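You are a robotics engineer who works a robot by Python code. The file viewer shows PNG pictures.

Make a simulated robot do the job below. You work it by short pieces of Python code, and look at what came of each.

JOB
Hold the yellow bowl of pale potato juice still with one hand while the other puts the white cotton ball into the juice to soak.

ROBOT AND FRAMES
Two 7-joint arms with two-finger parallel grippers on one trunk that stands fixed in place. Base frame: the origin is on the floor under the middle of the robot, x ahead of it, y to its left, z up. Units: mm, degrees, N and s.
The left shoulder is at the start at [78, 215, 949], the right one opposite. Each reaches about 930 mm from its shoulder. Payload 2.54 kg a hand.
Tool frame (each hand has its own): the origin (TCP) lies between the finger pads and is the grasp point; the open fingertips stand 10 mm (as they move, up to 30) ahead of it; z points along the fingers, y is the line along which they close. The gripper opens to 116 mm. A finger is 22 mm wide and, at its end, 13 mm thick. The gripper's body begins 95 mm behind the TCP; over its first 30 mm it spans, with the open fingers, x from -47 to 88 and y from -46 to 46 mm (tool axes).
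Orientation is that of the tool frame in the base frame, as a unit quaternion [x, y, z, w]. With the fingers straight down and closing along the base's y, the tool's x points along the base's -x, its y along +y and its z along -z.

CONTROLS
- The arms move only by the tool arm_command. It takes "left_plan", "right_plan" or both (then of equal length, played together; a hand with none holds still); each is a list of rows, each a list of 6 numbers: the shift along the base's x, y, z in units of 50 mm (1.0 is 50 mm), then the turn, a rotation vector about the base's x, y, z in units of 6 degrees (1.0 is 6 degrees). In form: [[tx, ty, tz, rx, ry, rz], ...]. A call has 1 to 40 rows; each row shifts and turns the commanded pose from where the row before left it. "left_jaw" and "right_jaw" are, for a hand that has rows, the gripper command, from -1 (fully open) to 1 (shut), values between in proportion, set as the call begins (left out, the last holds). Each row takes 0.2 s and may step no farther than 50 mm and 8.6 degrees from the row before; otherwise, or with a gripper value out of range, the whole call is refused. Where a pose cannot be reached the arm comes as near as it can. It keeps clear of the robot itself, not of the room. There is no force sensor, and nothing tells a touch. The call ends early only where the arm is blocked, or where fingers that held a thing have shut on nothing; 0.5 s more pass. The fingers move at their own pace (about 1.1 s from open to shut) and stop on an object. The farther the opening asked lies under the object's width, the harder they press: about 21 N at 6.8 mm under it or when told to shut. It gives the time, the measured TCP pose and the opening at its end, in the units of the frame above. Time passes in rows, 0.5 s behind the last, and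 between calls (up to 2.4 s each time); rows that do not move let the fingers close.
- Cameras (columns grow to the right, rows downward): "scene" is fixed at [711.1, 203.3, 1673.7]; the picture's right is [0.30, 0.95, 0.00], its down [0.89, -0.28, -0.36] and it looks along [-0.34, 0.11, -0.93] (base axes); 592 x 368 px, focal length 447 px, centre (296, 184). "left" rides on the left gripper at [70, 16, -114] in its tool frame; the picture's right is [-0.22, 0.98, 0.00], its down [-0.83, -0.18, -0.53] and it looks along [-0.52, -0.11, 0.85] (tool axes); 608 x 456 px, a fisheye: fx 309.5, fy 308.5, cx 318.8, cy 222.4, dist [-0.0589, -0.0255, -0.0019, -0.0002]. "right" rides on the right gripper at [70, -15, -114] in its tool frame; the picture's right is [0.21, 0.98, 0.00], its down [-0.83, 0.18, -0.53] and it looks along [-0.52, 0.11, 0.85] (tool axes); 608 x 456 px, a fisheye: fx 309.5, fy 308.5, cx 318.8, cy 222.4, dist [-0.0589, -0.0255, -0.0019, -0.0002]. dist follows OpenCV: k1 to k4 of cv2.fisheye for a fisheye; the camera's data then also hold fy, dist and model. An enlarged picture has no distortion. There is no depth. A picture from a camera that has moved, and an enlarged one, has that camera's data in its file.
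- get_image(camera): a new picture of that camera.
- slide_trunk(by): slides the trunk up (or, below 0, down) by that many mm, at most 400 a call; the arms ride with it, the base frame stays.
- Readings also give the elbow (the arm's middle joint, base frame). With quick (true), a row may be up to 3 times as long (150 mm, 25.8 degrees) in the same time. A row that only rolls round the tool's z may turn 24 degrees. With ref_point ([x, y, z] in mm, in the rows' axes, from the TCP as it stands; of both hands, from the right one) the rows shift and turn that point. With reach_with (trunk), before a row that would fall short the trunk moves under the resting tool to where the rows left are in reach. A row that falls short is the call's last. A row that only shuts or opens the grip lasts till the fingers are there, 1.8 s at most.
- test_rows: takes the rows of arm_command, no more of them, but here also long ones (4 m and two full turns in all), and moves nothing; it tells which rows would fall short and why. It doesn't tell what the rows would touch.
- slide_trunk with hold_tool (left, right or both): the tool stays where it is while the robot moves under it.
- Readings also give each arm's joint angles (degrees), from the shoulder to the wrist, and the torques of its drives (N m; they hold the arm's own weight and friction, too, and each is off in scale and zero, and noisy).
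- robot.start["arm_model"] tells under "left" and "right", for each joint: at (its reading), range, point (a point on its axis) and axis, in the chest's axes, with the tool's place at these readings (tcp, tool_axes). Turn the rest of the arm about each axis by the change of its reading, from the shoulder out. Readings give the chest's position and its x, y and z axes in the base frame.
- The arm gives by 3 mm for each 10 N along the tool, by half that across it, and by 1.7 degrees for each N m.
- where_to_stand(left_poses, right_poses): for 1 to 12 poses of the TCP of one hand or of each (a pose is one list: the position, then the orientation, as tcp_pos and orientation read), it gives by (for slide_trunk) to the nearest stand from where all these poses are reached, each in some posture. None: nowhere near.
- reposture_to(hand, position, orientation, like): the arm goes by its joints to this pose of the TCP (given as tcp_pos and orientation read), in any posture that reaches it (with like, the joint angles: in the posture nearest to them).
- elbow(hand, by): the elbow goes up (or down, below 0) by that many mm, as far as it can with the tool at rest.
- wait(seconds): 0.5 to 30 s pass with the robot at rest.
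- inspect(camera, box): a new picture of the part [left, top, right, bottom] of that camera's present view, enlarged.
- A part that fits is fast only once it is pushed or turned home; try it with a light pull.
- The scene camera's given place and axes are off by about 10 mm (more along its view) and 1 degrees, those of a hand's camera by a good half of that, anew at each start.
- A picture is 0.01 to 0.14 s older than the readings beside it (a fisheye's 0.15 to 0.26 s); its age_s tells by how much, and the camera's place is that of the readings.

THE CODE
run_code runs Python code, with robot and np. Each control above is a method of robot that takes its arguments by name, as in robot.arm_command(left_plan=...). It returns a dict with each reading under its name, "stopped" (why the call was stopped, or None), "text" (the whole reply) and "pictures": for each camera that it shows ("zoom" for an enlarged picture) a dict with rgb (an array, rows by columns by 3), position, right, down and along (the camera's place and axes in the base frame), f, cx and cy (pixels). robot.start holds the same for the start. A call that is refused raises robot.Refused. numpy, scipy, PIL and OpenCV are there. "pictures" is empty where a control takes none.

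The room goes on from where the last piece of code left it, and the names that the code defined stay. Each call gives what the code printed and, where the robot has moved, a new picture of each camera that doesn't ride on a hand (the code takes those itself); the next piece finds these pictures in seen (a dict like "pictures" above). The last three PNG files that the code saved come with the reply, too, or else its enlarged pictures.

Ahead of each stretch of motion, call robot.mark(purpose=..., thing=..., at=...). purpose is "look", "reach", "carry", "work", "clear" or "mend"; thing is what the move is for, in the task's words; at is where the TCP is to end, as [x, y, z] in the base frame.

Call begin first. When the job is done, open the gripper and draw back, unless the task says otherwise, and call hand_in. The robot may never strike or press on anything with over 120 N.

Request:
begin()

```text
The code runs in /workdir/runs/start0.
time_s: 0.0
left_tcp_pos: [417.0, 459.5, 1075.8]
left_orientation: [-0.001, 1.0, 0.0, 0.0]
left_opening: 116.0
left_joint angles: [-3.0, 128.5, 24.3, 80.3, 127.7, -112.0, 7.5]
left_joint torques: [4.84, 16.36, 6.32, -4.6, 0.0, 0.03, -0.04]
left_elbow: [108.6, 482.8, 1174.3]
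right_tcp_pos: [332.1, 20.8, 1067.2]
right_orientation: [0.0, 1.0, 0.001, 0.0]
right_opening: 115.8
right_joint angles: [129.8, 16.2, -72.4, 95.1, -46.3, 110.2, -86.6]
right_joint torques: [16.95, 3.15, 3.99, -5.76, 0.03, 0.04, 0.06]
right_elbow: [337.2, -294.6, 1172.7]
trunk travel left (down, up): [-186.0, 103.0]
chest position: [48.0, 0.1, 948.9]
chest axes: [[1.0, 0.0004, 0.0], [-0.0004, 1.0, 0.0], [0.0, 0.0, 1.0]]
at 0 s; pictures: scene
```

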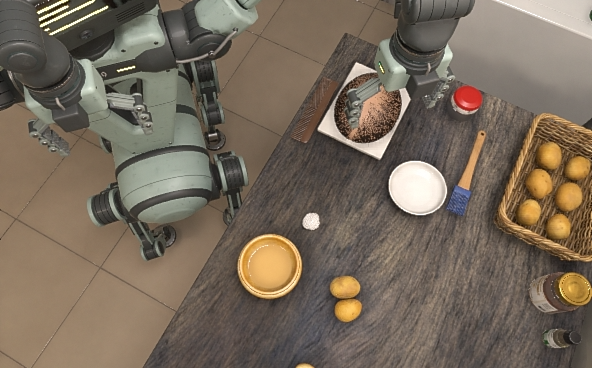

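```python
from PIL import Image
import json
s=robot.start
print({k:v for k,v in s.items() if k not in('pictures','text')})
p=s['pictures']['scene']
print({k:v for k,v in p.items() if k!='rgb'})
r=robot.inspect(camera='scene',box=[220,190,380,310])
z=r['pictures']['zoom']; print({k:v for k,v in z.items() if k!='rgb'}, z['rgb'].shape)
Image.fromarray(z['rgb']).save('z.png')
L=robot.get_image(camera='left')['pictures']['left']
R=robot.get_image(camera='right')['pictures']['right']
Image.fromarray(L['rgb']).save('L.png');Image.fromarray(R['rgb']).save('R.png')
print({k:v for k,v in L.items() if k!='rgb'})
print({k:v for k,v in R.items() if k!='rgb'})
```

```text
{'stopped': None, 'time_s': 0.0, 'left_tcp_pos': [417.0, 459.5, 1075.8], 'left_orientation': [-0.001, 1.0, 0.0, 0.0], 'left_opening': 116.0, 'left_joint angles': [-3.0, 128.5, 24.3, 80.3, 127.7, -112.0, 7.5], 'left_joint torques': [4.84, 16.36, 6.32, -4.6, 0.0, 0.03, -0.04], 'left_elbow': [108.6, 482.8, 1174.3], 'right_tcp_pos': [332.1, 20.8, 1067.2], 'right_orientation': [0.0, 1.0, 0.001, 0.0], 'right_opening': 115.8, 'right_joint angles': [129.8, 16.2, -72.4, 95.1, -46.3, 110.2, -86.6], 'right_joint torques': [16.95, 3.15, 3.99, -5.76, 0.03, 0.04, 0.06], 'right_elbow': [337.2, -294.6, 1172.7], 'trunk travel left (down, up)': [-186.0, 103.0], 'chest position': [48.0, 0.1, 948.9], 'chest axes': [[1.0, 0.0004, 0.0], [-0.0004, 1.0, 0.0], [0.0, 0.0, 1.0]], 'arm_model': {'left': {'at': [-3.02, 128.51, 24.28, 80.29, 127.67, -111.98, 7.48], 'range': [[-66.0, 170.0], [-23.0, 147.0], [-147.0, 147.0], [2.0, 144.0], [-164.0, 164.0], [-115.0, 115.0], [-172.0, 172.0]], 'point': [[30.0, 150.6, 0.0], [30.0, 215.0, 0.0], [33.4, 297.2, 65.3], [60.0, 483.8, 223.1], [157.6, 487.0, 275.1], [370.1, 459.1, 361.7], [370.2, 459.2, 306.7]],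 'axis': [[0.0, -1.0, 0.0], [0.9986, 0.0, -0.0526], [-0.0328, -0.7825, -0.6217], [0.3731, 0.5675, -0.734], [-0.9195, 0.1203, -0.3743], [-0.1297, -0.9915, -0.0001], [-0.0001, -0.0001, 1.0]], 'slides': [False, False, False, False, False, False, False], 'tcp': [370.2, 459.2, 126.7], 'tool_axes': [[-1.0, -0.0005, -0.0001], [-0.0005, 1.0, 0.0001], [0.0001, 0.0001, -1.0]]}, 'right': {'at': [129.81, 16.16, -72.39, 95.06, -46.34, 110.22, -86.65], 'range': [[-66.0, 170.0], [-23.0, 147.0], [-147.0, 147.0], [2.0, 144.0], [-164.0, 164.0], [-115.0, 115.0], [-172.0, 172.0]], 'point': [[30.0, -150.6, 0.0], [30.0, -215.0, 0.0], [107.5, -244.2, 64.6], [288.5, -294.1, 223.3], [297.2, -196.1, 273.9], [284.5, 20.4, 354.0], [284.5, 20.4, 299.0]], 'axis': [[0.0, -1.0, 0.0], [0.6402, 0.0, -0.7682], [0.7379, -0.2783, 0.6149], [-0.6749, -0.2905, 0.6783], [-0.055, 0.9365, 0.3464], [-0.9983, -0.0584, -0.0004], [0.0003, 0.0009, -1.0]], 'slides': [False, False, False, False, False, False, False], 'tcp': [284.6, 20.6, 119.0], 'tool_axes': [[-1.0, 0.0, -0.0003], [0.0, 1.0, 0.0009], [0.0003, 0.0009, -1.0]]}}}
{'position': array([ 711.1,  203.3, 1673.7]), 'right': array([0.3001, 0.9539, 0.    ]), 'down': array([ 0.8906, -0.2802, -0.3581]), 'along': array([-0.3416,  0.1075, -0.9337]), 'f': 447.4, 'cx': 296.0, 'cy': 184.0, 'age_s': 0.041}
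{'position': array([ 711.1,  203.3, 1673.7]), 'right': array([0.3001, 0.9539, 0.    ]), 'down': array([ 0.8906, -0.2802, -0.3581]), 'along': array([-0.3416,  0.1075, -0.9337]), 'f': 1372.2, 'cx': 283.7, 'cy': -18.4, 'age_s': 0.041} (368, 592, 3)
{'position': array([ 348.2,  472.8, 1190.1]), 'right': array([ 0.2154,  0.9765, -0.0022]), 'down': array([ 0.8267, -0.1812,  0.5327]), 'along': array([ 0.5198, -0.1166, -0.8463]), 'f': 309.5, 'cx': 318.8, 'cy': 222.4, 'fy': 308.5, 'dist': array([-0.0589, -0.0255, -0.0019, -0.0002]), 'model': 'fisheye', 'age_s': 0.183}
{'position': array([ 262.8,    6.5, 1182.1]), 'right': array([-0.216 ,  0.9764,  0.0015]), 'down': array([0.8262, 0.1819, 0.5332]), 'along': array([ 0.5204,  0.1164, -0.846 ]), 'f': 309.5, 'cx': 318.8, 'cy': 222.4, 'fy': 308.5, 'dist': array([-0.0589, -0.0255, -0.0019, -0.0002]), 'model': 'fisheye', 'age_s': 0.219}
at 0 s; pictures: z.png, L.png, R.png
```

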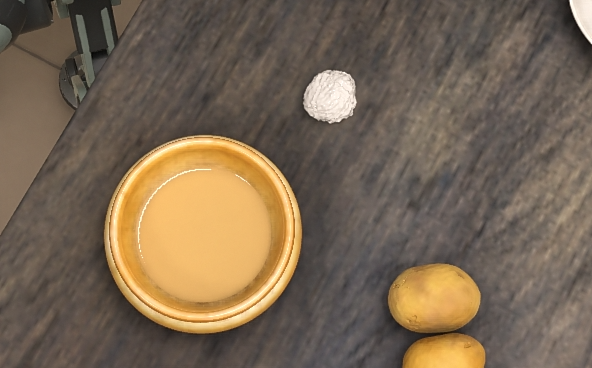

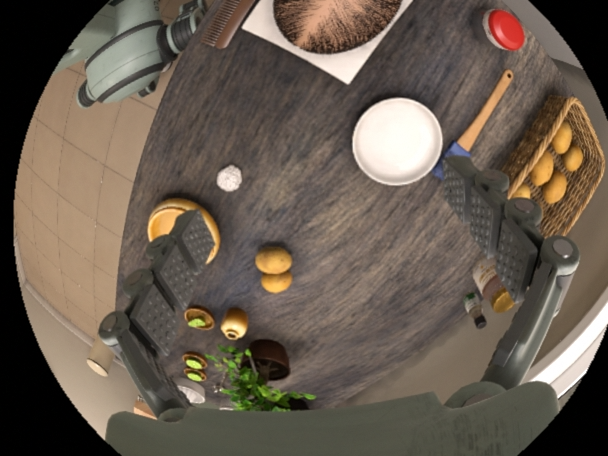

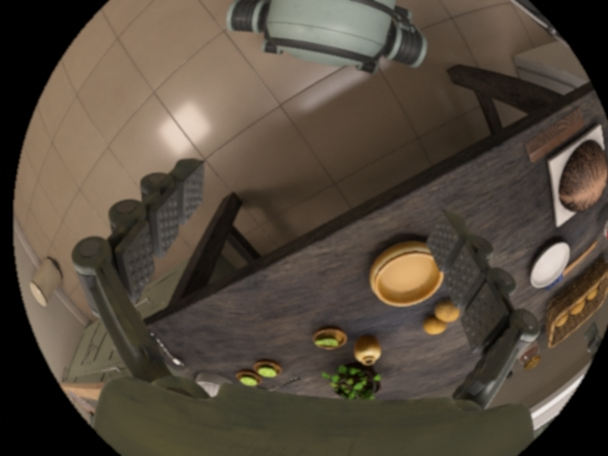

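```python
import cv2
def ray(c,u,v):
    if c.get('model')=='fisheye':
        K=np.array([[c['f'],0,c['cx']],[0,c['fy'],c['cy']],[0,0,1.]])
        x,y=cv2.fisheye.undistortPoints(np.array([[[u,v]]],float),K,np.array(c['dist']))[0,0]
    else:
        x=(u-c['cx'])/c['f'];y=(v-c['cy'])/c.get('fy',c['f'])
    d=x*np.array(c['right'])+y*np.array(c['down'])+np.array(c['along'])
    return np.array(c['position'],float),d/np.linalg.norm(d)
def proj(c,P):
    P=np.atleast_2d(P)-np.array(c['position'])
    X=np.stack([P@c['right'],P@c['down'],P@c['along']],1)
    if c.get('model')=='fisheye':
        rr=np.hypot(X[:,0],X[:,1]);th=np.arctan2(rr,X[:,2]);k=c['dist']
        td=th*(1+k[0]*th**2+k[1]*th**4+k[2]*th**6+k[3]*th**8)
        return np.stack([c['cx']+c['f']*td*X[:,0]/rr,c['cy']+c['fy']*td*X[:,1]/rr],1)
    return np.stack([c['cx']+c['f']*X[:,0]/X[:,2],c['cy']+c.get('fy',c['f'])*X[:,1]/X[:,2]],1)
def tri(*rs):
    A=np.zeros((3,3));b=np.zeros(3)
    for o,d in rs:
        M=np.eye(3)-np.outer(d,d);A+=M;b+=M@o
    P=np.linalg.solve(A,b)
    return P,[round(float(np.linalg.norm(np.cross(P-o,d))),1) for o,d in rs]
def atz(c,u,v,zz):
    o,d=ray(c,u,v);return o+d*(zz-o[2])/d[2]
S=p
print('ball',tri(ray(z,329.5,96.5),ray(L,229.5,178)))
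print('pot1',tri(ray(z,434,298),ray(L,273.5,260),ray(R,447,311)))
print('pot2',tri(ray(S,348,310),ray(L,276.5,281),ray(R,434.5,326)))
print('plate',tri(ray(S,417.5,187.5),ray(L,397.5,141),ray(R,550,264)))
print('red',tri(ray(S,467.5,97.5),ray(L,506,30)))
print('bowl',tri(ray(S,270,265),ray(R,407,273)))
zl=robot.inspect(camera='left',box=[130,140,290,280])['pictures']['zoom']
zr=robot.inspect(camera='right',box=[350,220,470,330])['pictures']['zoom']
zs=robot.inspect(camera='scene',box=[220,225,320,305])['pictures']['zoom']
for n,c in (('zl',zl),('zr',zr),('zs',zs)):
    Image.fromarray(c['rgb']).save(n+'.png');print({k:v for k,v in c.items() if k!='rgb'},c['rgb'].shape)
```

```text
ball (array([482.65729913, 310.6778002 , 806.63858092]), [4.2, 4.2])
pot1 (array([624.98139559, 334.32902641, 824.15860071]), [7.8, 5.0, 3.6])
pot2 (array([665.97955773, 326.04182136, 827.87835423]), [8.7, 5.8, 4.0])
plate (array([477.86462199, 541.02259316, 824.96900907]), [7.6, 4.5, 4.1])
red (array([328.70307327, 711.53923454, 850.00387883]), [5.1, 5.1])
bowl (array([542.40291476, 207.37867007, 831.15296145]), [3.4, 3.4])
{'position': array([ 348.2,  472.8, 1190.1]), 'right': array([ 0.2154,  0.9765, -0.0022]), 'down': array([ 0.8267, -0.1812,  0.5327]), 'along': array([ 0.5198, -0.1166, -0.8463]), 'f': 918.7, 'cx': 693.7, 'cy': 351.8, 'age_s': 0.183} (608, 608, 3)
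{'position': array([ 262.8,    6.5, 1182.1]), 'right': array([-0.216 ,  0.9764,  0.0015]), 'down': array([0.8262, 0.1819, 0.5332]), 'along': array([ 0.5204,  0.1164, -0.846 ]), 'f': 1279.0, 'cx': -129.4, 'cy': 46.0, 'age_s': 0.219} (608, 608, 3)
{'position': array([ 711.1,  203.3, 1673.7]), 'right': array([0.3001, 0.9539, 0.    ]), 'down': array([ 0.8906, -0.2802, -0.3581]), 'along': array([-0.3416,  0.1075, -0.9337]), 'f': 2058.3, 'cx': 415.6, 'cy': -188.6, 'age_s': 0.041} (368, 592, 3)
at 0 s; pictures: zl.png, zr.png, zs.png
```

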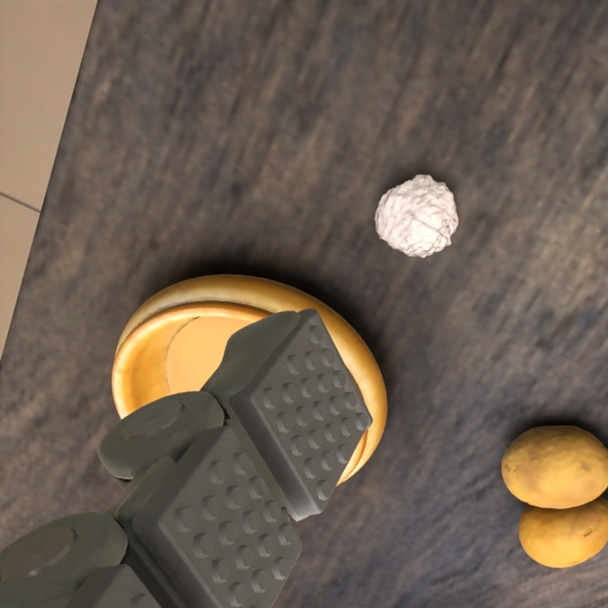

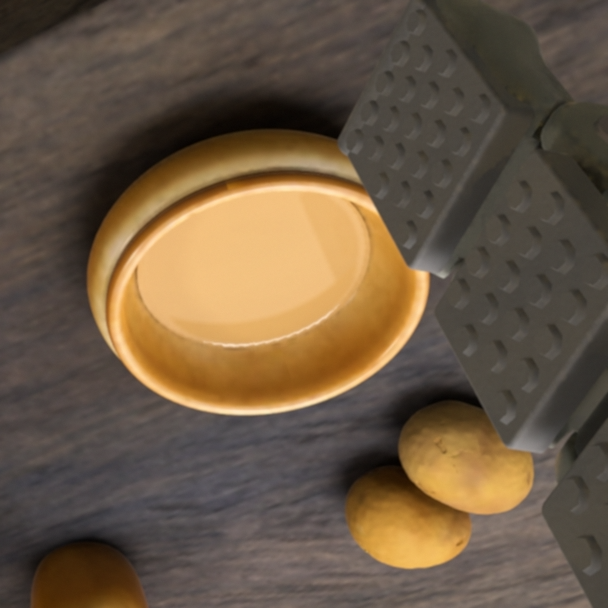

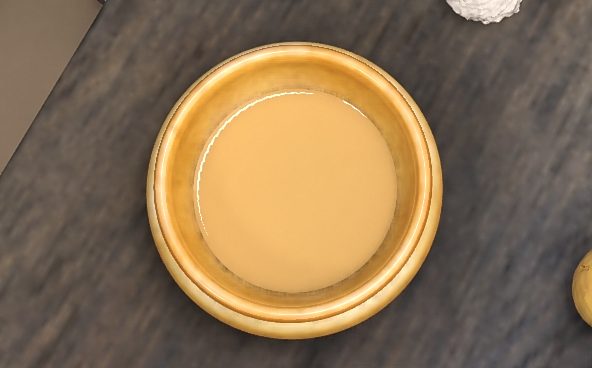

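```python
from scipy.optimize import least_squares
from scipy.spatial.transform import Rotation as Rot
def adj(c,e):
    c=dict(c);Rm=Rot.from_rotvec(np.radians(e[3:6])).as_matrix()
    c['position']=np.array(c['position'])+e[:3]
    for k in('right','down','along'):c[k]=Rm@np.array(c[k])
    return c
pts={'ball':[(0,z,329.5,96.5),(1,zl,417,215.5)],
'p1':[(0,z,434.5,298),(1,zl,556,467),(2,zr,466,457)],
'p2':[(0,S,348,310),(1,L,276.5,280),(2,zr,408,517)],
'plate':[(0,S,417.5,187.5),(1,L,398.5,141),(2,R,551,264)],
'red':[(0,S,467.5,97.5),(1,L,506,30)]}
circ={'rim':[(0,zs,[(154,182),(433,182),(294,44),(294,322)]),(2,zr,[(107,310),(250,416),(430,280),(280,171),(160,219),(150,387),(370,374)]),(1,zl,[(112,380),(210,302),(140,322)])],
'liq':[(0,zs,[(197,190),(398,190),(297,92),(297,293)]),(2,zr,[(137,275),(240,346),(371,240),(320,322)]),(1,zl,[(166,365),(200,317)])],
'belly':[(0,zs,[(147,192),(442,192),(295,339),(294,42)]),(2,zr,[(87,280),(270,129),(150,175)]),(1,zl,[(225,274),(387,400),(330,308)])]}
def res(x):
    E=x[:18].reshape(3,6);r=[]
    r+=list(E[0]/[8,8,12,.7,.7,.7])+list(E[1]/[4,4,4,.4,.4,.4])+list(E[2]/[4,4,4,.4,.4,.4])
    i=18
    for k,v in pts.items():
        P=x[i:i+3];i+=3
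        for ci,c,u,w in v:
            r+=list((proj(adj(c,E[ci]),P)[0]-[u,w])/c['f']*600)
    cxy=x[i:i+2];i+=2
    for k,v in circ.items():
        zz,rad=x[i:i+2];i+=2
        for ci,c,l in v:
            for u,w in l:
                r.append((np.linalg.norm(atz(adj(c,E[ci]),u,w,zz)[:2]-cxy)-rad)/(1.5 if k=='belly' else .7))
    return np.array(r)
x0=np.r_[np.zeros(18),482,310,810,625,334,824,666,326,827,477,541,825,328,711,850,542,207,840,56,820,42,820,62]
o=least_squares(res,x0);np.set_printoptions(precision=1,suppress=True)
print(o.cost);print(o.x[:18].reshape(3,6));print(o.x[18:33].reshape(-1,3));print(o.x[33:])
```

```text
11.631225616001277
[[-0.6  6.1  7.5  0.2  0.1  0.4]
 [-1.3 -1.7  0.2  0.3  0.3 -0.4]
 [ 1.4  0.2 -1.1 -0.2  0.5  0.1]]
[[478.2 316.6 814.6]
 [621.4 336.9 822.5]
 [661.7 329.5 822.5]
 [474.  545.8 823.5]
 [326.8 710.6 862.1]]
[541.6 212.5 842.8  57.  822.5  42.2 825.2  61.7]
at 0 s; pictures: none, as the robot has not moved
```

```python
R0=Rot.from_quat([0,1,0,0])
def toolray(c,st,h,u,v):
    o_,d=ray(c,u,v);Rt=Rot.from_quat(st[h+'_orientation']).inv()
    return Rt.apply(o_-st[h+'_tcp_pos']),Rt.apply(d)
def tipat(c,st,h,u,v,y):
    o_,d=toolray(c,st,h,u,v);return o_+d*(y-o_[1])/d[1]
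print(tipat(zr,s,'right',338,143,58),tipat(zr,s,'right',415,0,58),tipat(zr,s,'right',412,268,58))
print(tipat(zl,s,'left',314,309,-58),tipat(zl,s,'left',373,420,-58))
print('wig',tri(ray(S,368,107),ray(R,583,175)))
def rows(p0,r0,p1,r1,n,via=None):
    p0=np.array(p0,float);p1=np.array(p1,float)
    t=np.linspace(0,1,n+1);u=0.35*t+0.65*(3*t**2-2*t**3)
    C=[p0]+[np.array(v,float) for v in (via or [])]+[p1];m=len(C)-1
    from math import comb
    P=sum(comb(m,i)*(u**i*(1-u)**(m-i))[:,None]*C[i] for i in range(m+1))
    rv=np.degrees((r1*r0.inv()).as_rotvec())
    return np.c_[np.diff(P,axis=0)/50,np.diff(u)[:,None]*rv/6].tolist()
RL=Rot.from_euler('x',-30,degrees=True)*Rot.from_euler('z',-90,degrees=True)*R0
np.set_printoptions(precision=2)
print(RL.as_matrix().T)
aL=RL.apply([0,0,1])
ball=np.array([478,316.6,816]);
preL=ball-aL*100
preR=np.array([541.6,159.5,920])
lp=rows(s['left_tcp_pos'],Rot.from_quat(s['left_orientation']),preL,RL,16,via=[preL-aL*90])
rp=rows(s['right_tcp_pos'],Rot.from_quat(s['right_orientation']),preR,R0,16,via=[preR+[-20,-15,110]])
print(robot.test_rows(left_plan=lp,right_plan=rp)['text'])
gL=ball-aL*22; dL=np.array([541.6,220,835])-aL*22
print(robot.where_to_stand(left_poses=[list(gL)+list(RL.as_quat()),list(dL)+list(RL.as_quat())],right_poses=[[541.6,159.5,860,0,1,0,0]]*2)['text'])
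```

```text
[-5.5 58.   4.7] [14.4 58.   4.2] [ -4.4  58.  -17.9]
[ 14.2 -58.    7. ] [ -7.7 -58.    7.7]
wig (array([276.6, 503.9, 828.9]), [1.9, 1.9])
[[-0.    0.87 -0.5 ]
 [ 1.    0.   -0.  ]
 [ 0.   -0.5  -0.87]]
every row is in reach
by: 100.0
at 0 s; pictures: scene
```

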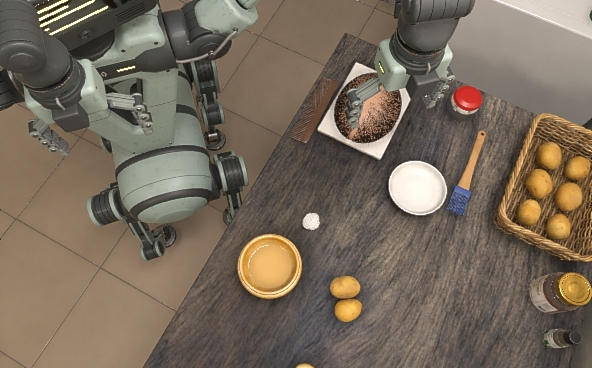

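```python
gR=np.array([541.6,159.5,858])
lp2=rows(preL,RL,gL,RL,4)+rows(gL,RL,dL,RL,8,via=[gL+[0,0,80],dL+[0,10,70]])
rp2=rows(preR,R0,gR,R0,4)+[[0]*6]*8
print(robot.test_rows(left_plan=lp+lp2,right_plan=rp+rp2))
print(robot.test_rows(left_plan=lp+lp2)['text'])
print(robot.test_rows(right_plan=rp+rp2)['text'])
print(robot.where_to_stand(left_poses=[list(gL)+list(RL.as_quat()),list(dL)+list(RL.as_quat())])['text'])
print(robot.where_to_stand(right_poses=[[541.6,159.5,860,0,1,0,0]])['text'])
```

```text
{'stopped': None, 'text': 'every row is in reach', 'every row is in reach': '', 'pictures': {}}
every row is in reach
every row is in reach
by: 0.0
by: 100.0
at 0 s; pictures: scene
```

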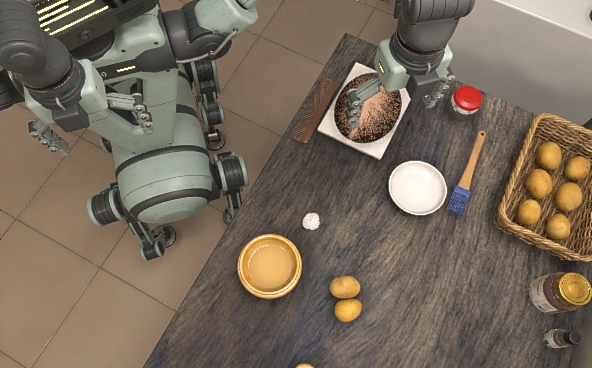

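```python
RR=Rot.from_euler('x',8,degrees=True)*R0
aR=RR.apply([0,0,1]);print(aR)
rimP=np.array([541.6,159.5,843]);preR=rimP-aR*72
lp=rows(s['left_tcp_pos'],Rot.from_quat(s['left_orientation']),preL,RL,16,via=[preL-aL*90])
rp=rows(s['right_tcp_pos'],Rot.from_quat(s['right_orientation']),preR,RR,16,via=[preR+[-15,-20,110]])
t=robot.test_rows(left_plan=lp,right_plan=rp)['text'];print(t)
assert t.startswith('every')
robot.mark(purpose='reach',thing='yellow bowl (right hand) and white cotton ball (left hand)',at=preR.tolist())
s1=robot.arm_command(left_plan=lp,right_plan=rp,left_jaw=-0.14,right_jaw=0.28)
print(s1['text']);print(preL,preR)
L1=robot.get_image(camera='left')['pictures']['left']
R1=robot.get_image(camera='right')['pictures']['right']
Image.fromarray(L1['rgb']).resize((1216,912),Image.LANCZOS).save('L.png');Image.fromarray(R1['rgb']).resize((1216,912),Image.LANCZOS).save('R.png')
```

```text
[ 0.    0.14 -0.99]
every row is in reach
time_s: 3.7
left_tcp_pos: [479.6, 366.5, 903.5]
left_orientation: [0.683, 0.682, -0.184, 0.185]
left_opening: 66.3
left_joint angles: [-25.3, 109.4, 35.0, 91.9, 137.3, -90.0, -75.2]
left_joint torques: [6.98, 16.53, 8.46, -2.72, 1.05, 0.21, -0.03]
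left_elbow: [145.5, 539.7, 1052.9]
right_tcp_pos: [543.1, 149.1, 913.3]
right_orientation: [-0.002, 0.998, 0.07, 0.0]
right_opening: 41.7
right_joint angles: [114.2, -1.4, -91.6, 64.7, -64.0, 90.9, -112.4]
right_joint torques: [25.51, 4.37, 5.07, -3.89, 0.18, -0.05, 0.05]
right_elbow: [397.3, -184.1, 1090.2]
left joints allow a turn about the tool's z of: [100.0, -270.0]
right joints allow a turn about the tool's z of: [310.0, -60.0]
trunk travel left (down, up): [-186.0, 103.0]
chest position: [47.7, 0.4, 948.4]
chest axes: [[1.0, 0.0, 0.0], [0.0, 1.0, -0.0001], [0.0, 0.0001, 1.0]]
[478.  366.6 902.6] [541.6  149.48 914.3 ]
at 4 s; pictures: scene, L.png, R.png
```

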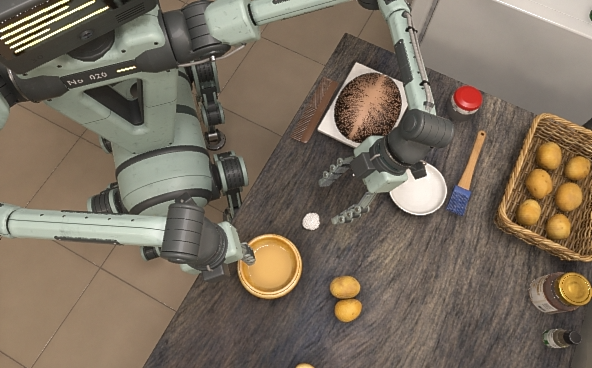

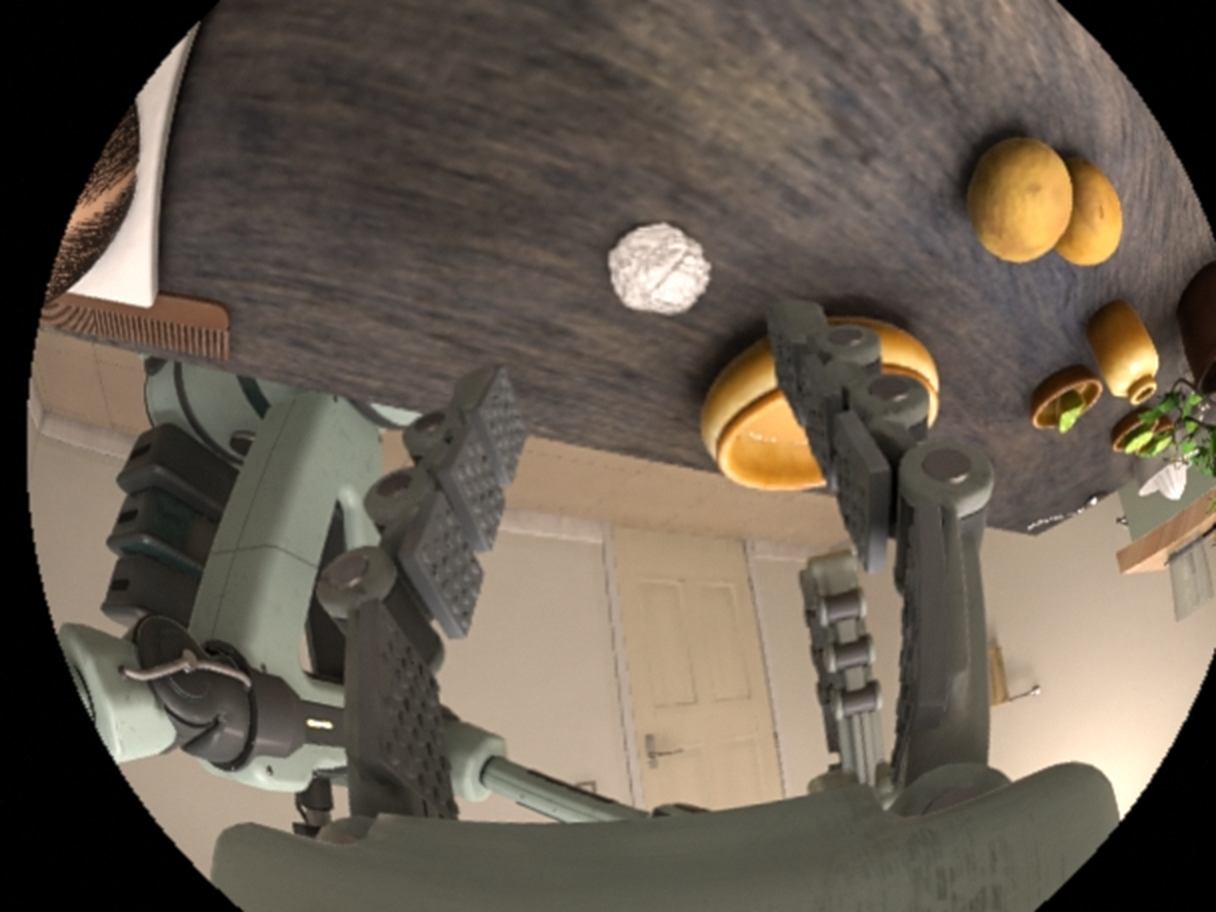

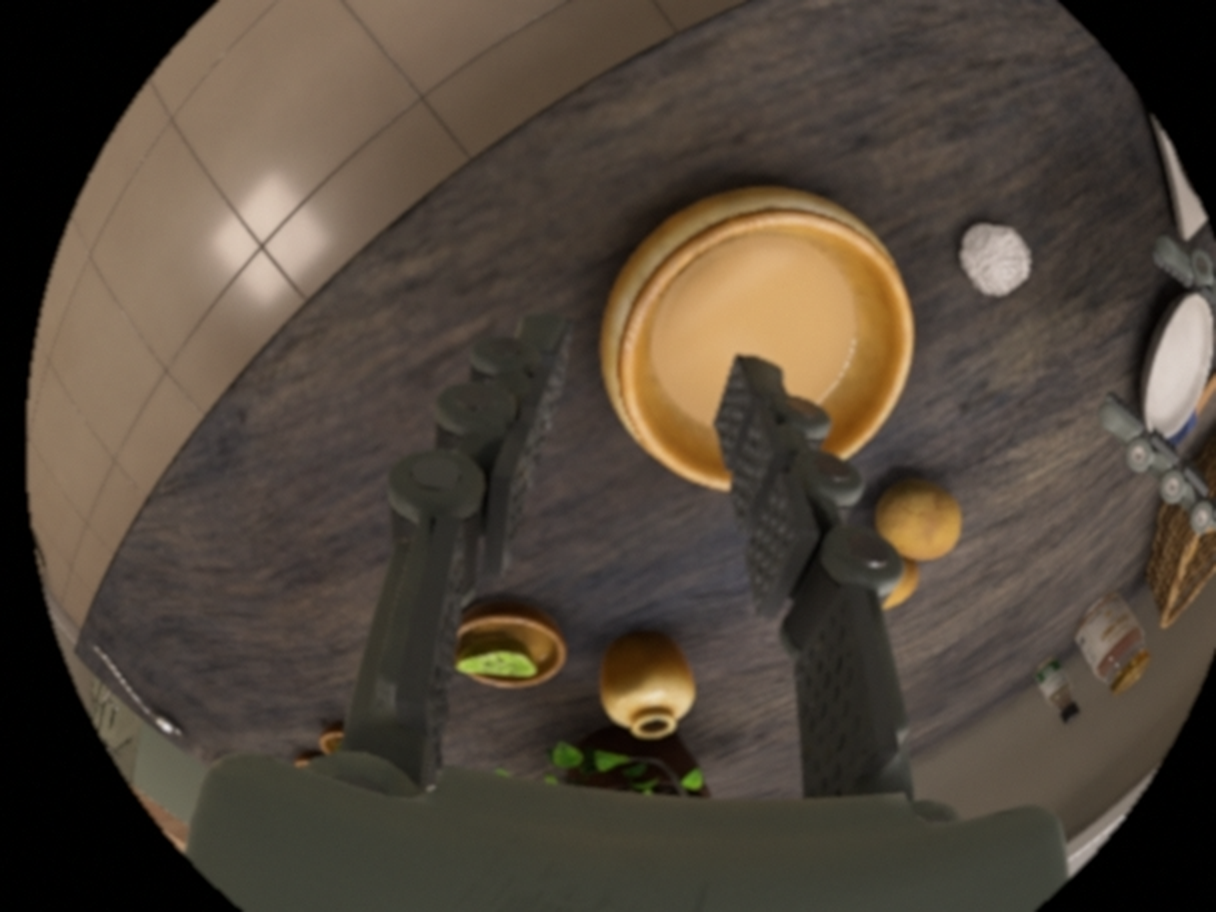

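```python
zl1=robot.inspect(camera='left',box=[210,90,480,330])['pictures']['zoom']
zr1=robot.inspect(camera='right',box=[250,70,470,270])['pictures']['zoom']
zs1=robot.inspect(camera='scene',box=[280,145,410,240])['pictures']['zoom']
for n,c in (('zl',zl1),('zr',zr1),('zs',zs1)):
    im=Image.fromarray(c['rgb']);im.resize((im.width*2,im.height*2),Image.LANCZOS).save(n+'.png')
```

```text
at 4 s; pictures: zl.png, zr.png, zs.png
```

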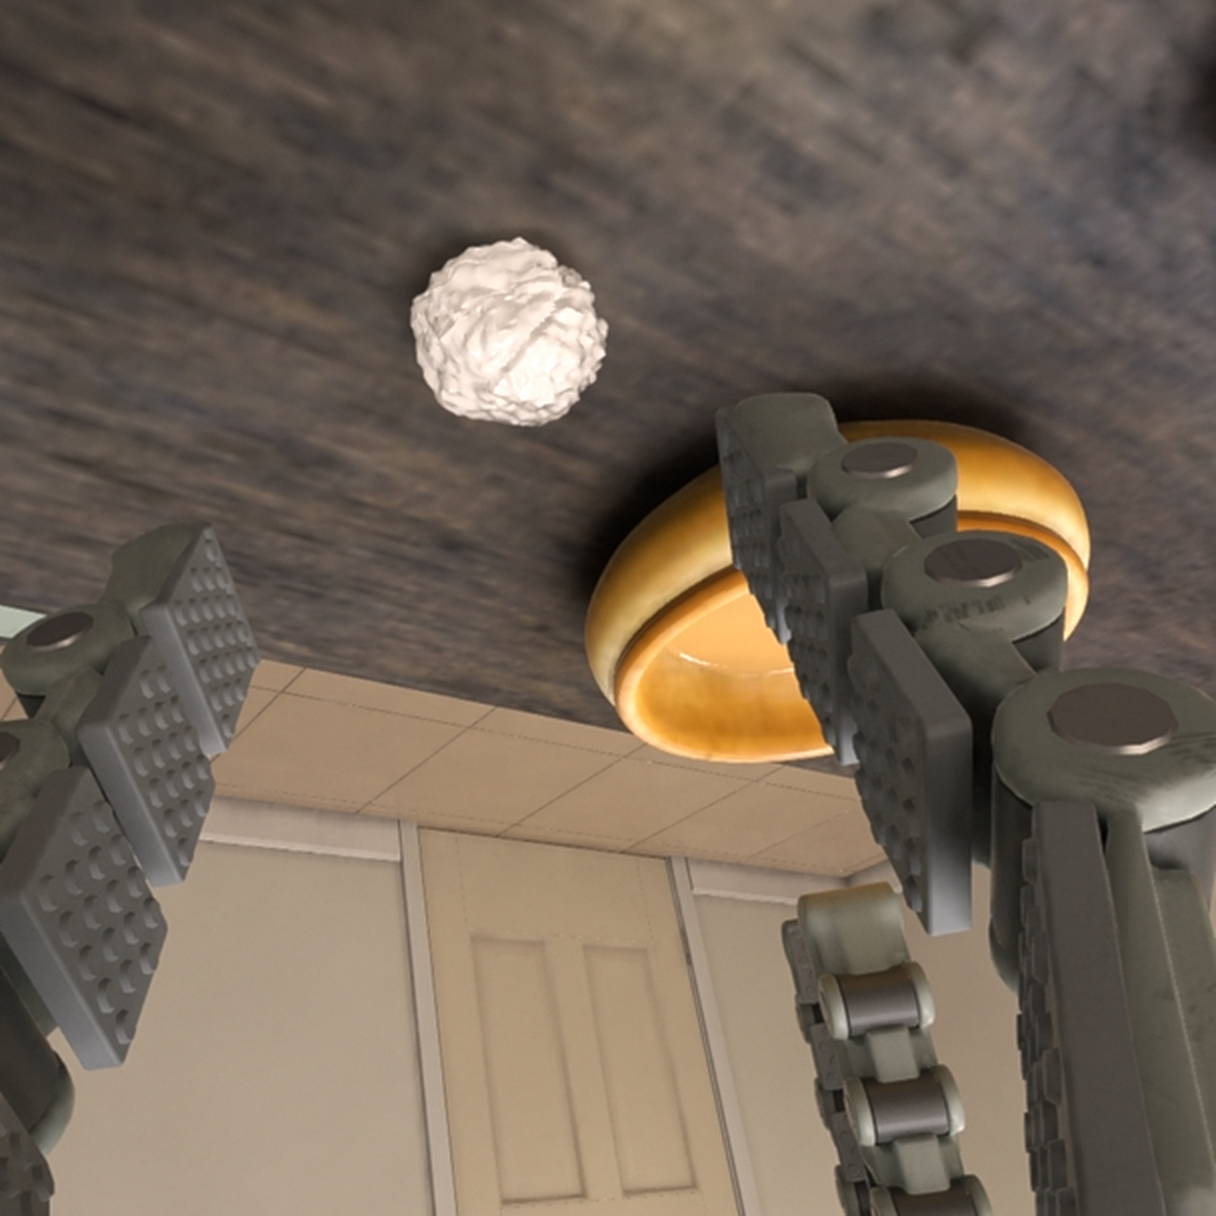

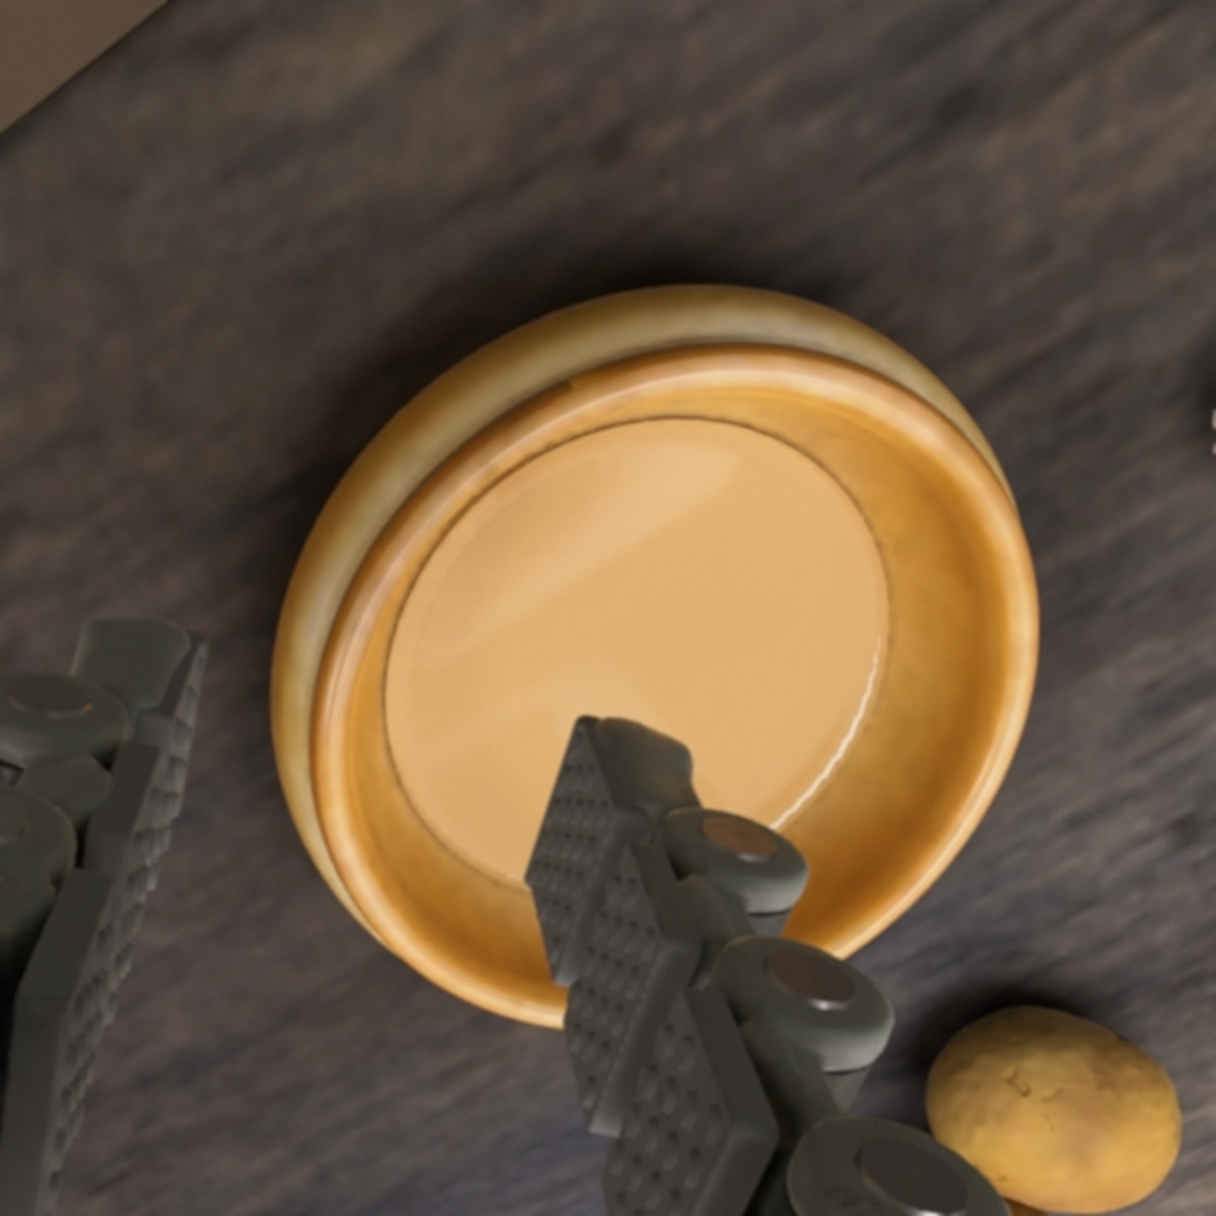

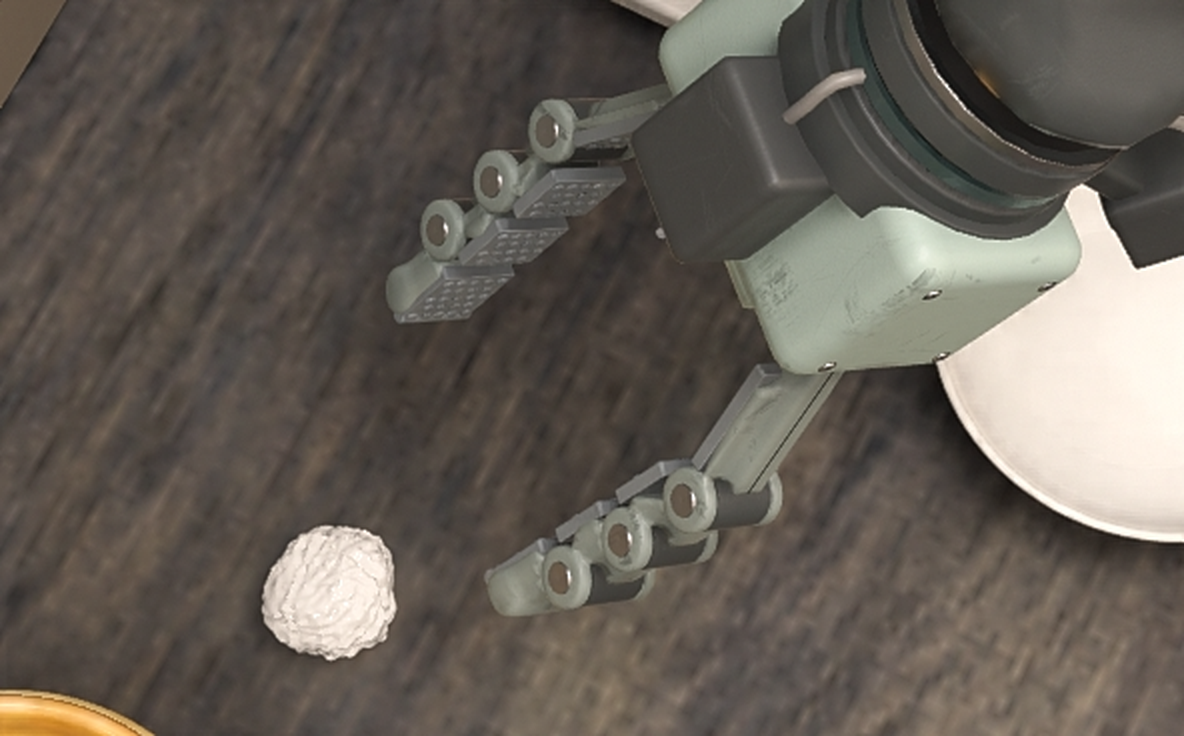

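```python
for c in (L,zl):c['Rt']=Rot.from_quat(s['left_orientation'])
for c in (R,zr):c['Rt']=Rot.from_quat(s['right_orientation'])
for c in (L1,zl1):c['Rt']=Rot.from_quat(s1['left_orientation'])
for c in (R1,zr1):c['Rt']=Rot.from_quat(s1['right_orientation'])
def adj2(c,e):
    if 'Rt' in c: e=np.r_[c['Rt'].apply(e[:3]),c['Rt'].apply(e[3:])]
    return adj(c,e)
h=lambda u,v:(u/2-.25,v/2-.25)
H=lambda l:[h(*a) for a in l]
pts2={k:list(v) for k,v in pts.items()}
pts2['ball']+=[(1,zl1,*h(509,334)),(2,R1,*h(996,259))]
pts2['p1']+=[(1,L1,*h(1020,200)),(2,zr1,*h(1054,1109))]
circ2={k:list(v) for k,v in circ.items()}
circ2['rim']+=[(2,zr1,H([(313,750),(730,343),(1040,630),(560,1028),(440,991),(900,917),(420,482),(930,404),(1000,790)])),(1,zl1,H([(615,695),(740,762),(660,752),(720,572),(970,512),(1088,590)]))]
circ2['liq']+=[(2,zr1,H([(385,710),(675,416),(890,610),(470,865),(800,802),(470,502),(820,463)]))]
circ2['belly']+=[(2,zr1,H([(270,700),(700,283),(400,437),(880,340)])),(1,zl1,H([(585,635),(890,420),(660,505),(1060,477)]))]
tips=[(0,1,zl,s,'left',(314,309),10,-1),(0,1,zl,s,'left',(373,420),-10,-1),(0,2,zr,s,'right',(338,143),-10,1),
(1,1,zl1,s1,'left',h(211,524),10,-1),(1,1,zl1,s1,'left',h(261,655),-10,-1),(1,1,zl1,s1,'left',h(716,410),10,1),
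(1,0,zs1,s1,'left',h(397,322),10,-1),(1,0,zs1,s1,'left',h(468,318),-10,-1),(1,0,zs1,s1,'left',h(485,573),10,1),
(2,2,zr1,s1,'right',h(579,716),10,1),(2,2,zr1,s1,'right',h(525,878),-10,1),(2,2,zr1,s1,'right',h(209,637),10,-1)]
def res2(x):
    E=x[:18].reshape(3,6);r=[]
    r+=list(E[0]/[8,8,12,.7,.7,.7])+list(E[1]/[4,4,4,.4,.4,.4])+list(E[2]/[4,4,4,.4,.4,.4])
    i=18
    for k,v in pts2.items():
        P=x[i:i+3];i+=3
        for ci,c,u,w in v:
            r+=list((proj(adj2(c,E[ci]),P)[0]-[u,w])/c['f']*400)
    cxy=x[i:i+2];i+=2
    for k,v in circ2.items():
        zz,rad=x[i:i+2];i+=2
        for ci,c,l in v:
            cc=adj2(c,E[ci])
            for u,w in l:
                r.append((np.linalg.norm(atz(cc,u,w,zz)[:2]-cxy)-rad)/(3 if k=='belly' else 1))
    tz=x[i:i+3]
    for j,ci,c,st,hd,uv,tx,sg in tips:
        P=Rot.from_quat(st[hd+'_orientation']).apply([tx,sg*(st[hd+'_opening']/2+x[-1]),tz[j]])+st[hd+'_tcp_pos']
        r+=list((proj(adj2(c,E[ci]),P)[0]-uv)/c['f']*np.linalg.norm(P-c['position'])/0.8)
    return np.array(r)
o2=least_squares(res2,np.r_[o.x,10,22,26,0]);np.set_printoptions(precision=1)
print(o2.cost);E=o2.x[:18].reshape(3,6);print(E);print(o2.x[18:33].reshape(-1,3));print(o2.x[33:])
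print('ball d',np.array([195,185])/2/zl1['f']*((o2.x[18:21]-zl1['position'])@zl1['along']))
cc=adj2(zr1,E[2])
for uv in [(347,750),(1000,630),(740,392)]: print(np.linalg.norm(atz(cc,*h(*uv),o2.x[35]+2)[:2]-o2.x[33:35]))
print('comb/board',tri(ray(adj2(S,E[0]),380,159),ray(adj2(L,E[1]),349,83),ray(adj2(L1,E[1]),*h(151,306))),tri(ray(adj2(S,E[0]),306,142),ray(adj2(L,E[1]),224,48),ray(adj2(L1,E[1]),*h(227,305))))
```

```text
607.0394811182888
[[ 6.3 11.  25.3  0.1 -0.7  1.1]
 [-4.  -3.8  2.5 -0.4  0.5 -0.8]
 [-2.9 -0.1 -2.2  1.2 -0.1 -0.2]]
[[488.7 316.6 808.4]
 [633.9 339.2 814.6]
 [675.8 333.  813.1]
 [480.  549.4 812.7]
 [323.1 727.2 835.6]]
[554.4 212.2 836.1  58.6 813.7  43.6 814.5  62.3   8.1  30.7  28.8   0.2]
ball d [37.4 35.5]
52.89616012025741
50.74709636331709
53.002713480979494
comb/board (array([409.4, 469.7, 902.7]), [20.4, 33.5, 27.1]) (array([310.8, 358.7, 801.5]), [2.3, 1.5, 2.4])
at 4 s; pictures: none, as the robot has not moved
```

```python
def report(r):
    i=18
    for k,v in pts2.items():
        print(k,r[i:i+2*len(v)]);i+=2*len(v)
    for k,v in circ2.items():
        for ci,c,l in v:
            print(k,ci,r[i:i+len(l)]);i+=len(l)
    print(r[i:].reshape(-1,2).T)
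report(o2.fun)
for c in (L1,zl1,R1,zr1,zs1):print({k:(np.round(v,3).tolist() if k in('right','down','along') else v) for k,v in c.items() if k not in('rgb','Rt')})
for j,ci,c,st,hd,uv,tx,sg in tips: print(j,ci,tx,tipat(c,st,hd,*uv,sg*st[hd+'_opening']/2))
for k in ('ball','p1'):print(tri(*[ray(c,u,v) for ci,c,u,v in pts2[k]]),tri(*[ray(c,u,v) for ci,c,u,v in pts2[k][-2:]]))
```

```text
ball [-0.3 -0.   0.4  1.7 -0.4 -0.1  0.1 -0.8]
p1 [-1.4 -0.3  0.   1.6  0.1 -0.2  0.6 -0.3  0.2 -1.2]
p2 [-0.5 -0.7  0.6  1.2 -0.1 -0.9]
plate [-2.3 -0.3  1.1  1.1  0.3 -1.2]
red [-1.2  1.2  0.9 -0.5]
rim 0 [-0.5  0.3 -0.7  0.1]
rim 2 [-1.1  0.7 -0.6  2.1 -0.6 -1.1 -1.3]
rim 1 [-1.2  0.3 -0.2]
rim 2 [-0.7  0.3 -0.6 -0.3  0.4 -0.2  0.9 -0.4 -0.3]
rim 1 [-2.3  2.6  2.   1.1  1.7 -0.4]
liq 0 [-1.4  0.5 -1.6  0.5]
liq 2 [-0.6  0.5  0.7  0.3]
liq 1 [ 0.5 -0.6]
liq 2 [ 0.1  0.3  0.4  0.8 -1.4  0.6  0.4]
belly 0 [0.4 0.2 0.3 0.6]
belly 2 [-0.   0.1 -0.8]
belly 1 [-0.2 -0.4 -0.2]
belly 2 [ 0.3  0.2 -0.9  0.1]
belly 1 [-0.4  0.7  0.2 -0.4]
[[  1.6  -0.    0.6  -0.3  -1.4  -1.   15.9 -25.2  13.6  -0.8  -0.2  -0.4]
 [  1.4   0.5  -1.   -1.2  -2.    1.6   0.8   3.3  -1.6   0.8  -1.1   0.7]]
{'position': array([495.6, 483.6, 967.5]), 'right': [0.976, -0.186, 0.11], 'down': [-0.183, -0.445, 0.877], 'along': [-0.114, -0.876, -0.469], 'f': 309.5, 'cx': 318.8, 'cy': 222.4, 'fy': 308.5, 'dist': array([-0.1, -0. , -0. , -0. ]), 'model': 'fisheye', 'age_s': 0.174}
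{'position': array([495.6, 483.6, 967.5]), 'right': [0.976, -0.186, 0.11], 'down': [-0.183, -0.445, 0.877], 'along': [-0.114, -0.876, -0.469], 'f': 577.3, 'cx': 232.9, 'cy': 337.3, 'age_s': 0.174}
{'position': array([ 472.1,  118.8, 1025.5]), 'right': [-0.216, 0.967, 0.136], 'down': [0.826, 0.107, 0.554], 'along': [0.521, 0.232, -0.822], 'f': 309.5, 'cx': 318.8, 'cy': 222.4, 'fy': 308.5, 'dist': array([-0.1, -0. , -0. , -0. ]), 'model': 'fisheye', 'age_s': 0.243}
{'position': array([ 472.1,  118.8, 1025.5]), 'right': [-0.216, 0.967, 0.136], 'down': [0.826, 0.107, 0.554], 'along': [0.521, 0.232, -0.822], 'f': 696.4, 'cx': 176.3, 'cy': 461.6, 'age_s': 0.243}
{'position': array([ 711.1,  203.3, 1673.7]), 'right': [0.3, 0.954, 0.0], 'down': [0.891, -0.28, -0.358], 'along': [-0.342, 0.108, -0.934], 'f': 1733.3, 'cx': 106.2, 'cy': 151.1, 'age_s': 0.032}
0 1 10 [ 14.2 -58.    7. ]
0 1 -10 [ -7.7 -58.    7.7]
0 2 -10 [-5.4 57.9  4.6]
1 1 10 [ 10.4 -33.1  32.5]
1 1 -10 [-11.9 -33.1  33.3]
1 1 10 [22.2 33.1  5.7]
1 0 10 [-28.4 -33.2  18.8]
1 0 -10 [ -6.1 -33.2  19.8]
1 0 10 [-31.7  33.2  15.3]
2 2 10 [19.1 20.9 16.8]
2 2 -10 [-0.8 20.9 17.2]
2 2 10 [-28.9 -20.9 140.5]
(array([485.6, 314.4, 810.7]), [8.6, 1.2, 6.4, 5.1]) (array([488.4, 321. , 810.9]), [1.9, 1.9])
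(array([627.9, 337.5, 821.6]), [10.8, 0.2, 4.3, 7.5, 0.9]) (array([632.2, 342.7, 818.4]), [0.8, 0.8])
at 4 s; pictures: none, as the robot has not moved
```

```python
tips=[(j,ci,c,st,hd,uv,(-tx if ci==0 else tx),sg) for j,ci,c,st,hd,uv,tx,sg in tips]
o2=least_squares(res2,np.r_[o.x,10,22,26,0])
print(o2.cost);E=o2.x[:18].reshape(3,6);print(E);print(o2.x[18:33].reshape(-1,3));print(o2.x[33:]);report(o2.fun)
print('ball d',np.array([195,185])/2/zl1['f']*((o2.x[18:21]-zl1['position'])@zl1['along']))
cc=adj2(zr1,E[2])
for uv in [(347,750),(1000,630),(740,392)]: print(np.linalg.norm(atz(cc,*h(*uv),o2.x[35]+2)[:2]-o2.x[33:35]))
print('comb/board',tri(ray(adj2(S,E[0]),318,129),ray(adj2(L,E[1]),241,27),ray(adj2(L1,E[1]),*h(151,306))),tri(ray(adj2(S,E[0]),306,142),ray(adj2(L,E[1]),224,48),ray(adj2(L1,E[1]),*h(227,305))))
```

```text
42.50955733577489
[[ 6.   8.7  9.7 -0.  -0.3  0.6]
 [-5.6 -3.2  4.7 -0.2  0.4 -0. ]
 [-1.6 -1.1 -1.   0.9  0.   0.1]]
[[487.7 315.4 809.2]
 [631.3 336.2 816.5]
 [672.  329.1 816. ]
 [481.  545.6 815.4]
 [330.5 717.1 844.9]]
[551.6 210.7 837.   58.1 815.6  43.  815.2  61.4   9.4  28.7  33.3   0.3]
ball [ 0.5  0.1  0.5  1.4 -0.5  0.1 -0.2 -0.6]
p1 [-0.3 -0.1  0.   1.  -0.1 -0.1  0.3 -0.1  0.2 -0.9]
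p2 [ 0.3 -0.6  0.1  0.8 -0.2 -0.6]
plate [-0.8 -0.8  0.5  0.4 -0.5 -0.4]
red [-0.3  0.3  0.3 -0.1]
rim 0 [-0.5 -0.7 -0.5 -1. ]
rim 2 [-0.6  1.  -0.5  2.1 -0.2 -0.7 -0.9]
rim 1 [-0.9  0.1 -0.3]
rim 2 [-0.9 -0.4 -0.6 -0.   0.5  0.3  0.3 -0.9  0.1]
rim 1 [-2.1  2.3  1.6  1.8  2.  -0.4]
liq 0 [-1.  -0.2 -1.1 -0.3]
liq 2 [0.1 0.2 0.8 0. ]
liq 1 [ 0.6 -0.4]
liq 2 [ 0.2  0.   0.4  0.9 -1.1  0.4  0.3]
belly 0 [ 0.5 -0.  -0.1  0.9]
belly 2 [ 0.2  0.1 -0.7]
belly 1 [-0.3 -0.3 -0.2]
belly 2 [ 0.2  0.  -1.   0. ]
belly 1 [-0.3  0.7  0.3 -0.3]
[[ 1.4  0.2  0.7 -1.2 -1.7  0.5  1.1 -1.   0.5 -1.2 -0.3  0.3]
 [ 0.6 -0.3  0.3 -0.7 -1.1  0.5  0.3  0.1  0.   1.  -1.4  1.4]]
ball d [37.6 35.6]
52.210923408275164
50.22345842393604
51.79736671288782
comb/board (array([293.5, 389.8, 815.5]), [1.8, 1.7, 1.2]) (array([310.9, 358.2, 799.8]), [1.8, 0.6, 1.9])
at 4 s; pictures: none, as the robot has not moved
```

```python
ball=np.array([487.7,315.4,809.5]);bc=np.array([551.6,210.7])
gL=ball-aL*24
gR=np.array([bc[0],bc[1]-53,826])-aR*31
lp=rows(s1['left_tcp_pos'],RL,gL,RL,7,via=[gL-aL*40])
rp=rows(s1['right_tcp_pos'],RR,gR,RR,7,via=[gR-aR*30])
robot.mark(purpose='reach',thing='yellow bowl (right hand) and white cotton ball (left hand)',at=gR.tolist())
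s2=robot.arm_command(left_plan=lp,right_plan=rp)
print(s2['text']);print(gL,gR)
def look(st,bl=[210,90,480,330],br=[230,90,490,320],bs=[200,170,380,310]):
    a=robot.inspect(camera='left',box=bl)['pictures']['zoom']
    b=robot.inspect(camera='right',box=br)['pictures']['zoom']
    c_=robot.inspect(camera='scene',box=bs)['pictures']['zoom']
    a['Rt']=Rot.from_quat(st['left_orientation']);b['Rt']=Rot.from_quat(st['right_orientation'])
    th=np.linspace(0,2*np.pi,36,endpoint=False)
    for n,c,e in (('zl',a,E[1]),('zr',b,E[2]),('zs',c_,E[0])):
        im=cv2.resize(c['rgb'],None,fx=2,fy=2,interpolation=cv2.INTER_CUBIC)
        for zz,rad in((837,58.1),(815.6,43)):
            for u,v in proj(adj2(c,e),np.c_[bc[0]+rad*np.cos(th),bc[1]+rad*np.sin(th),zz+0*th]):
                cv2.circle(im,(int(2*u),int(2*v)),2,(0,0,255),-1)
        Image.fromarray(im).save(n+'.png')
    return a,b,c_
v2=look(s2)
print(2*proj(adj2(v2[0],E[1]),ball))
```

```text
time_s: 5.6
left_tcp_pos: [487.8, 328.0, 829.3]
left_orientation: [0.683, 0.683, -0.184, 0.184]
left_opening: 66.3
left_joint angles: [-32.3, 109.7, 32.9, 99.4, 135.3, -77.1, -74.7]
left_joint torques: [7.28, 13.52, 8.15, -1.45, 0.99, 0.24, -0.06]
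left_elbow: [161.3, 542.5, 1046.3]
right_tcp_pos: [549.9, 154.6, 859.0]
right_orientation: [-0.002, 0.998, 0.07, 0.0]
right_opening: 41.7
right_joint angles: [110.2, -1.3, -95.2, 67.2, -66.2, 85.4, -112.1]
right_joint torques: [26.06, 4.76, 5.2, -2.78, 0.04, -0.21, 0.13]
right_elbow: [409.1, -186.8, 1066.5]
left joints allow a turn about the tool's z of: [100.0, -270.0]
right joints allow a turn about the tool's z of: [310.0, -60.0]
trunk travel left (down, up): [-186.0, 103.0]
chest position: [47.7, 0.3, 948.5]
chest axes: [[1.0, 0.0, 0.0], [0.0, 1.0, 0.0001], [0.0, -0.0001, 1.0]]
[487.7 327.4 830.3] [551.6 153.4 856.7]
[[478.7 545.9]]
at 6 s; pictures: scene, zl.png, zr.png, zs.png
```

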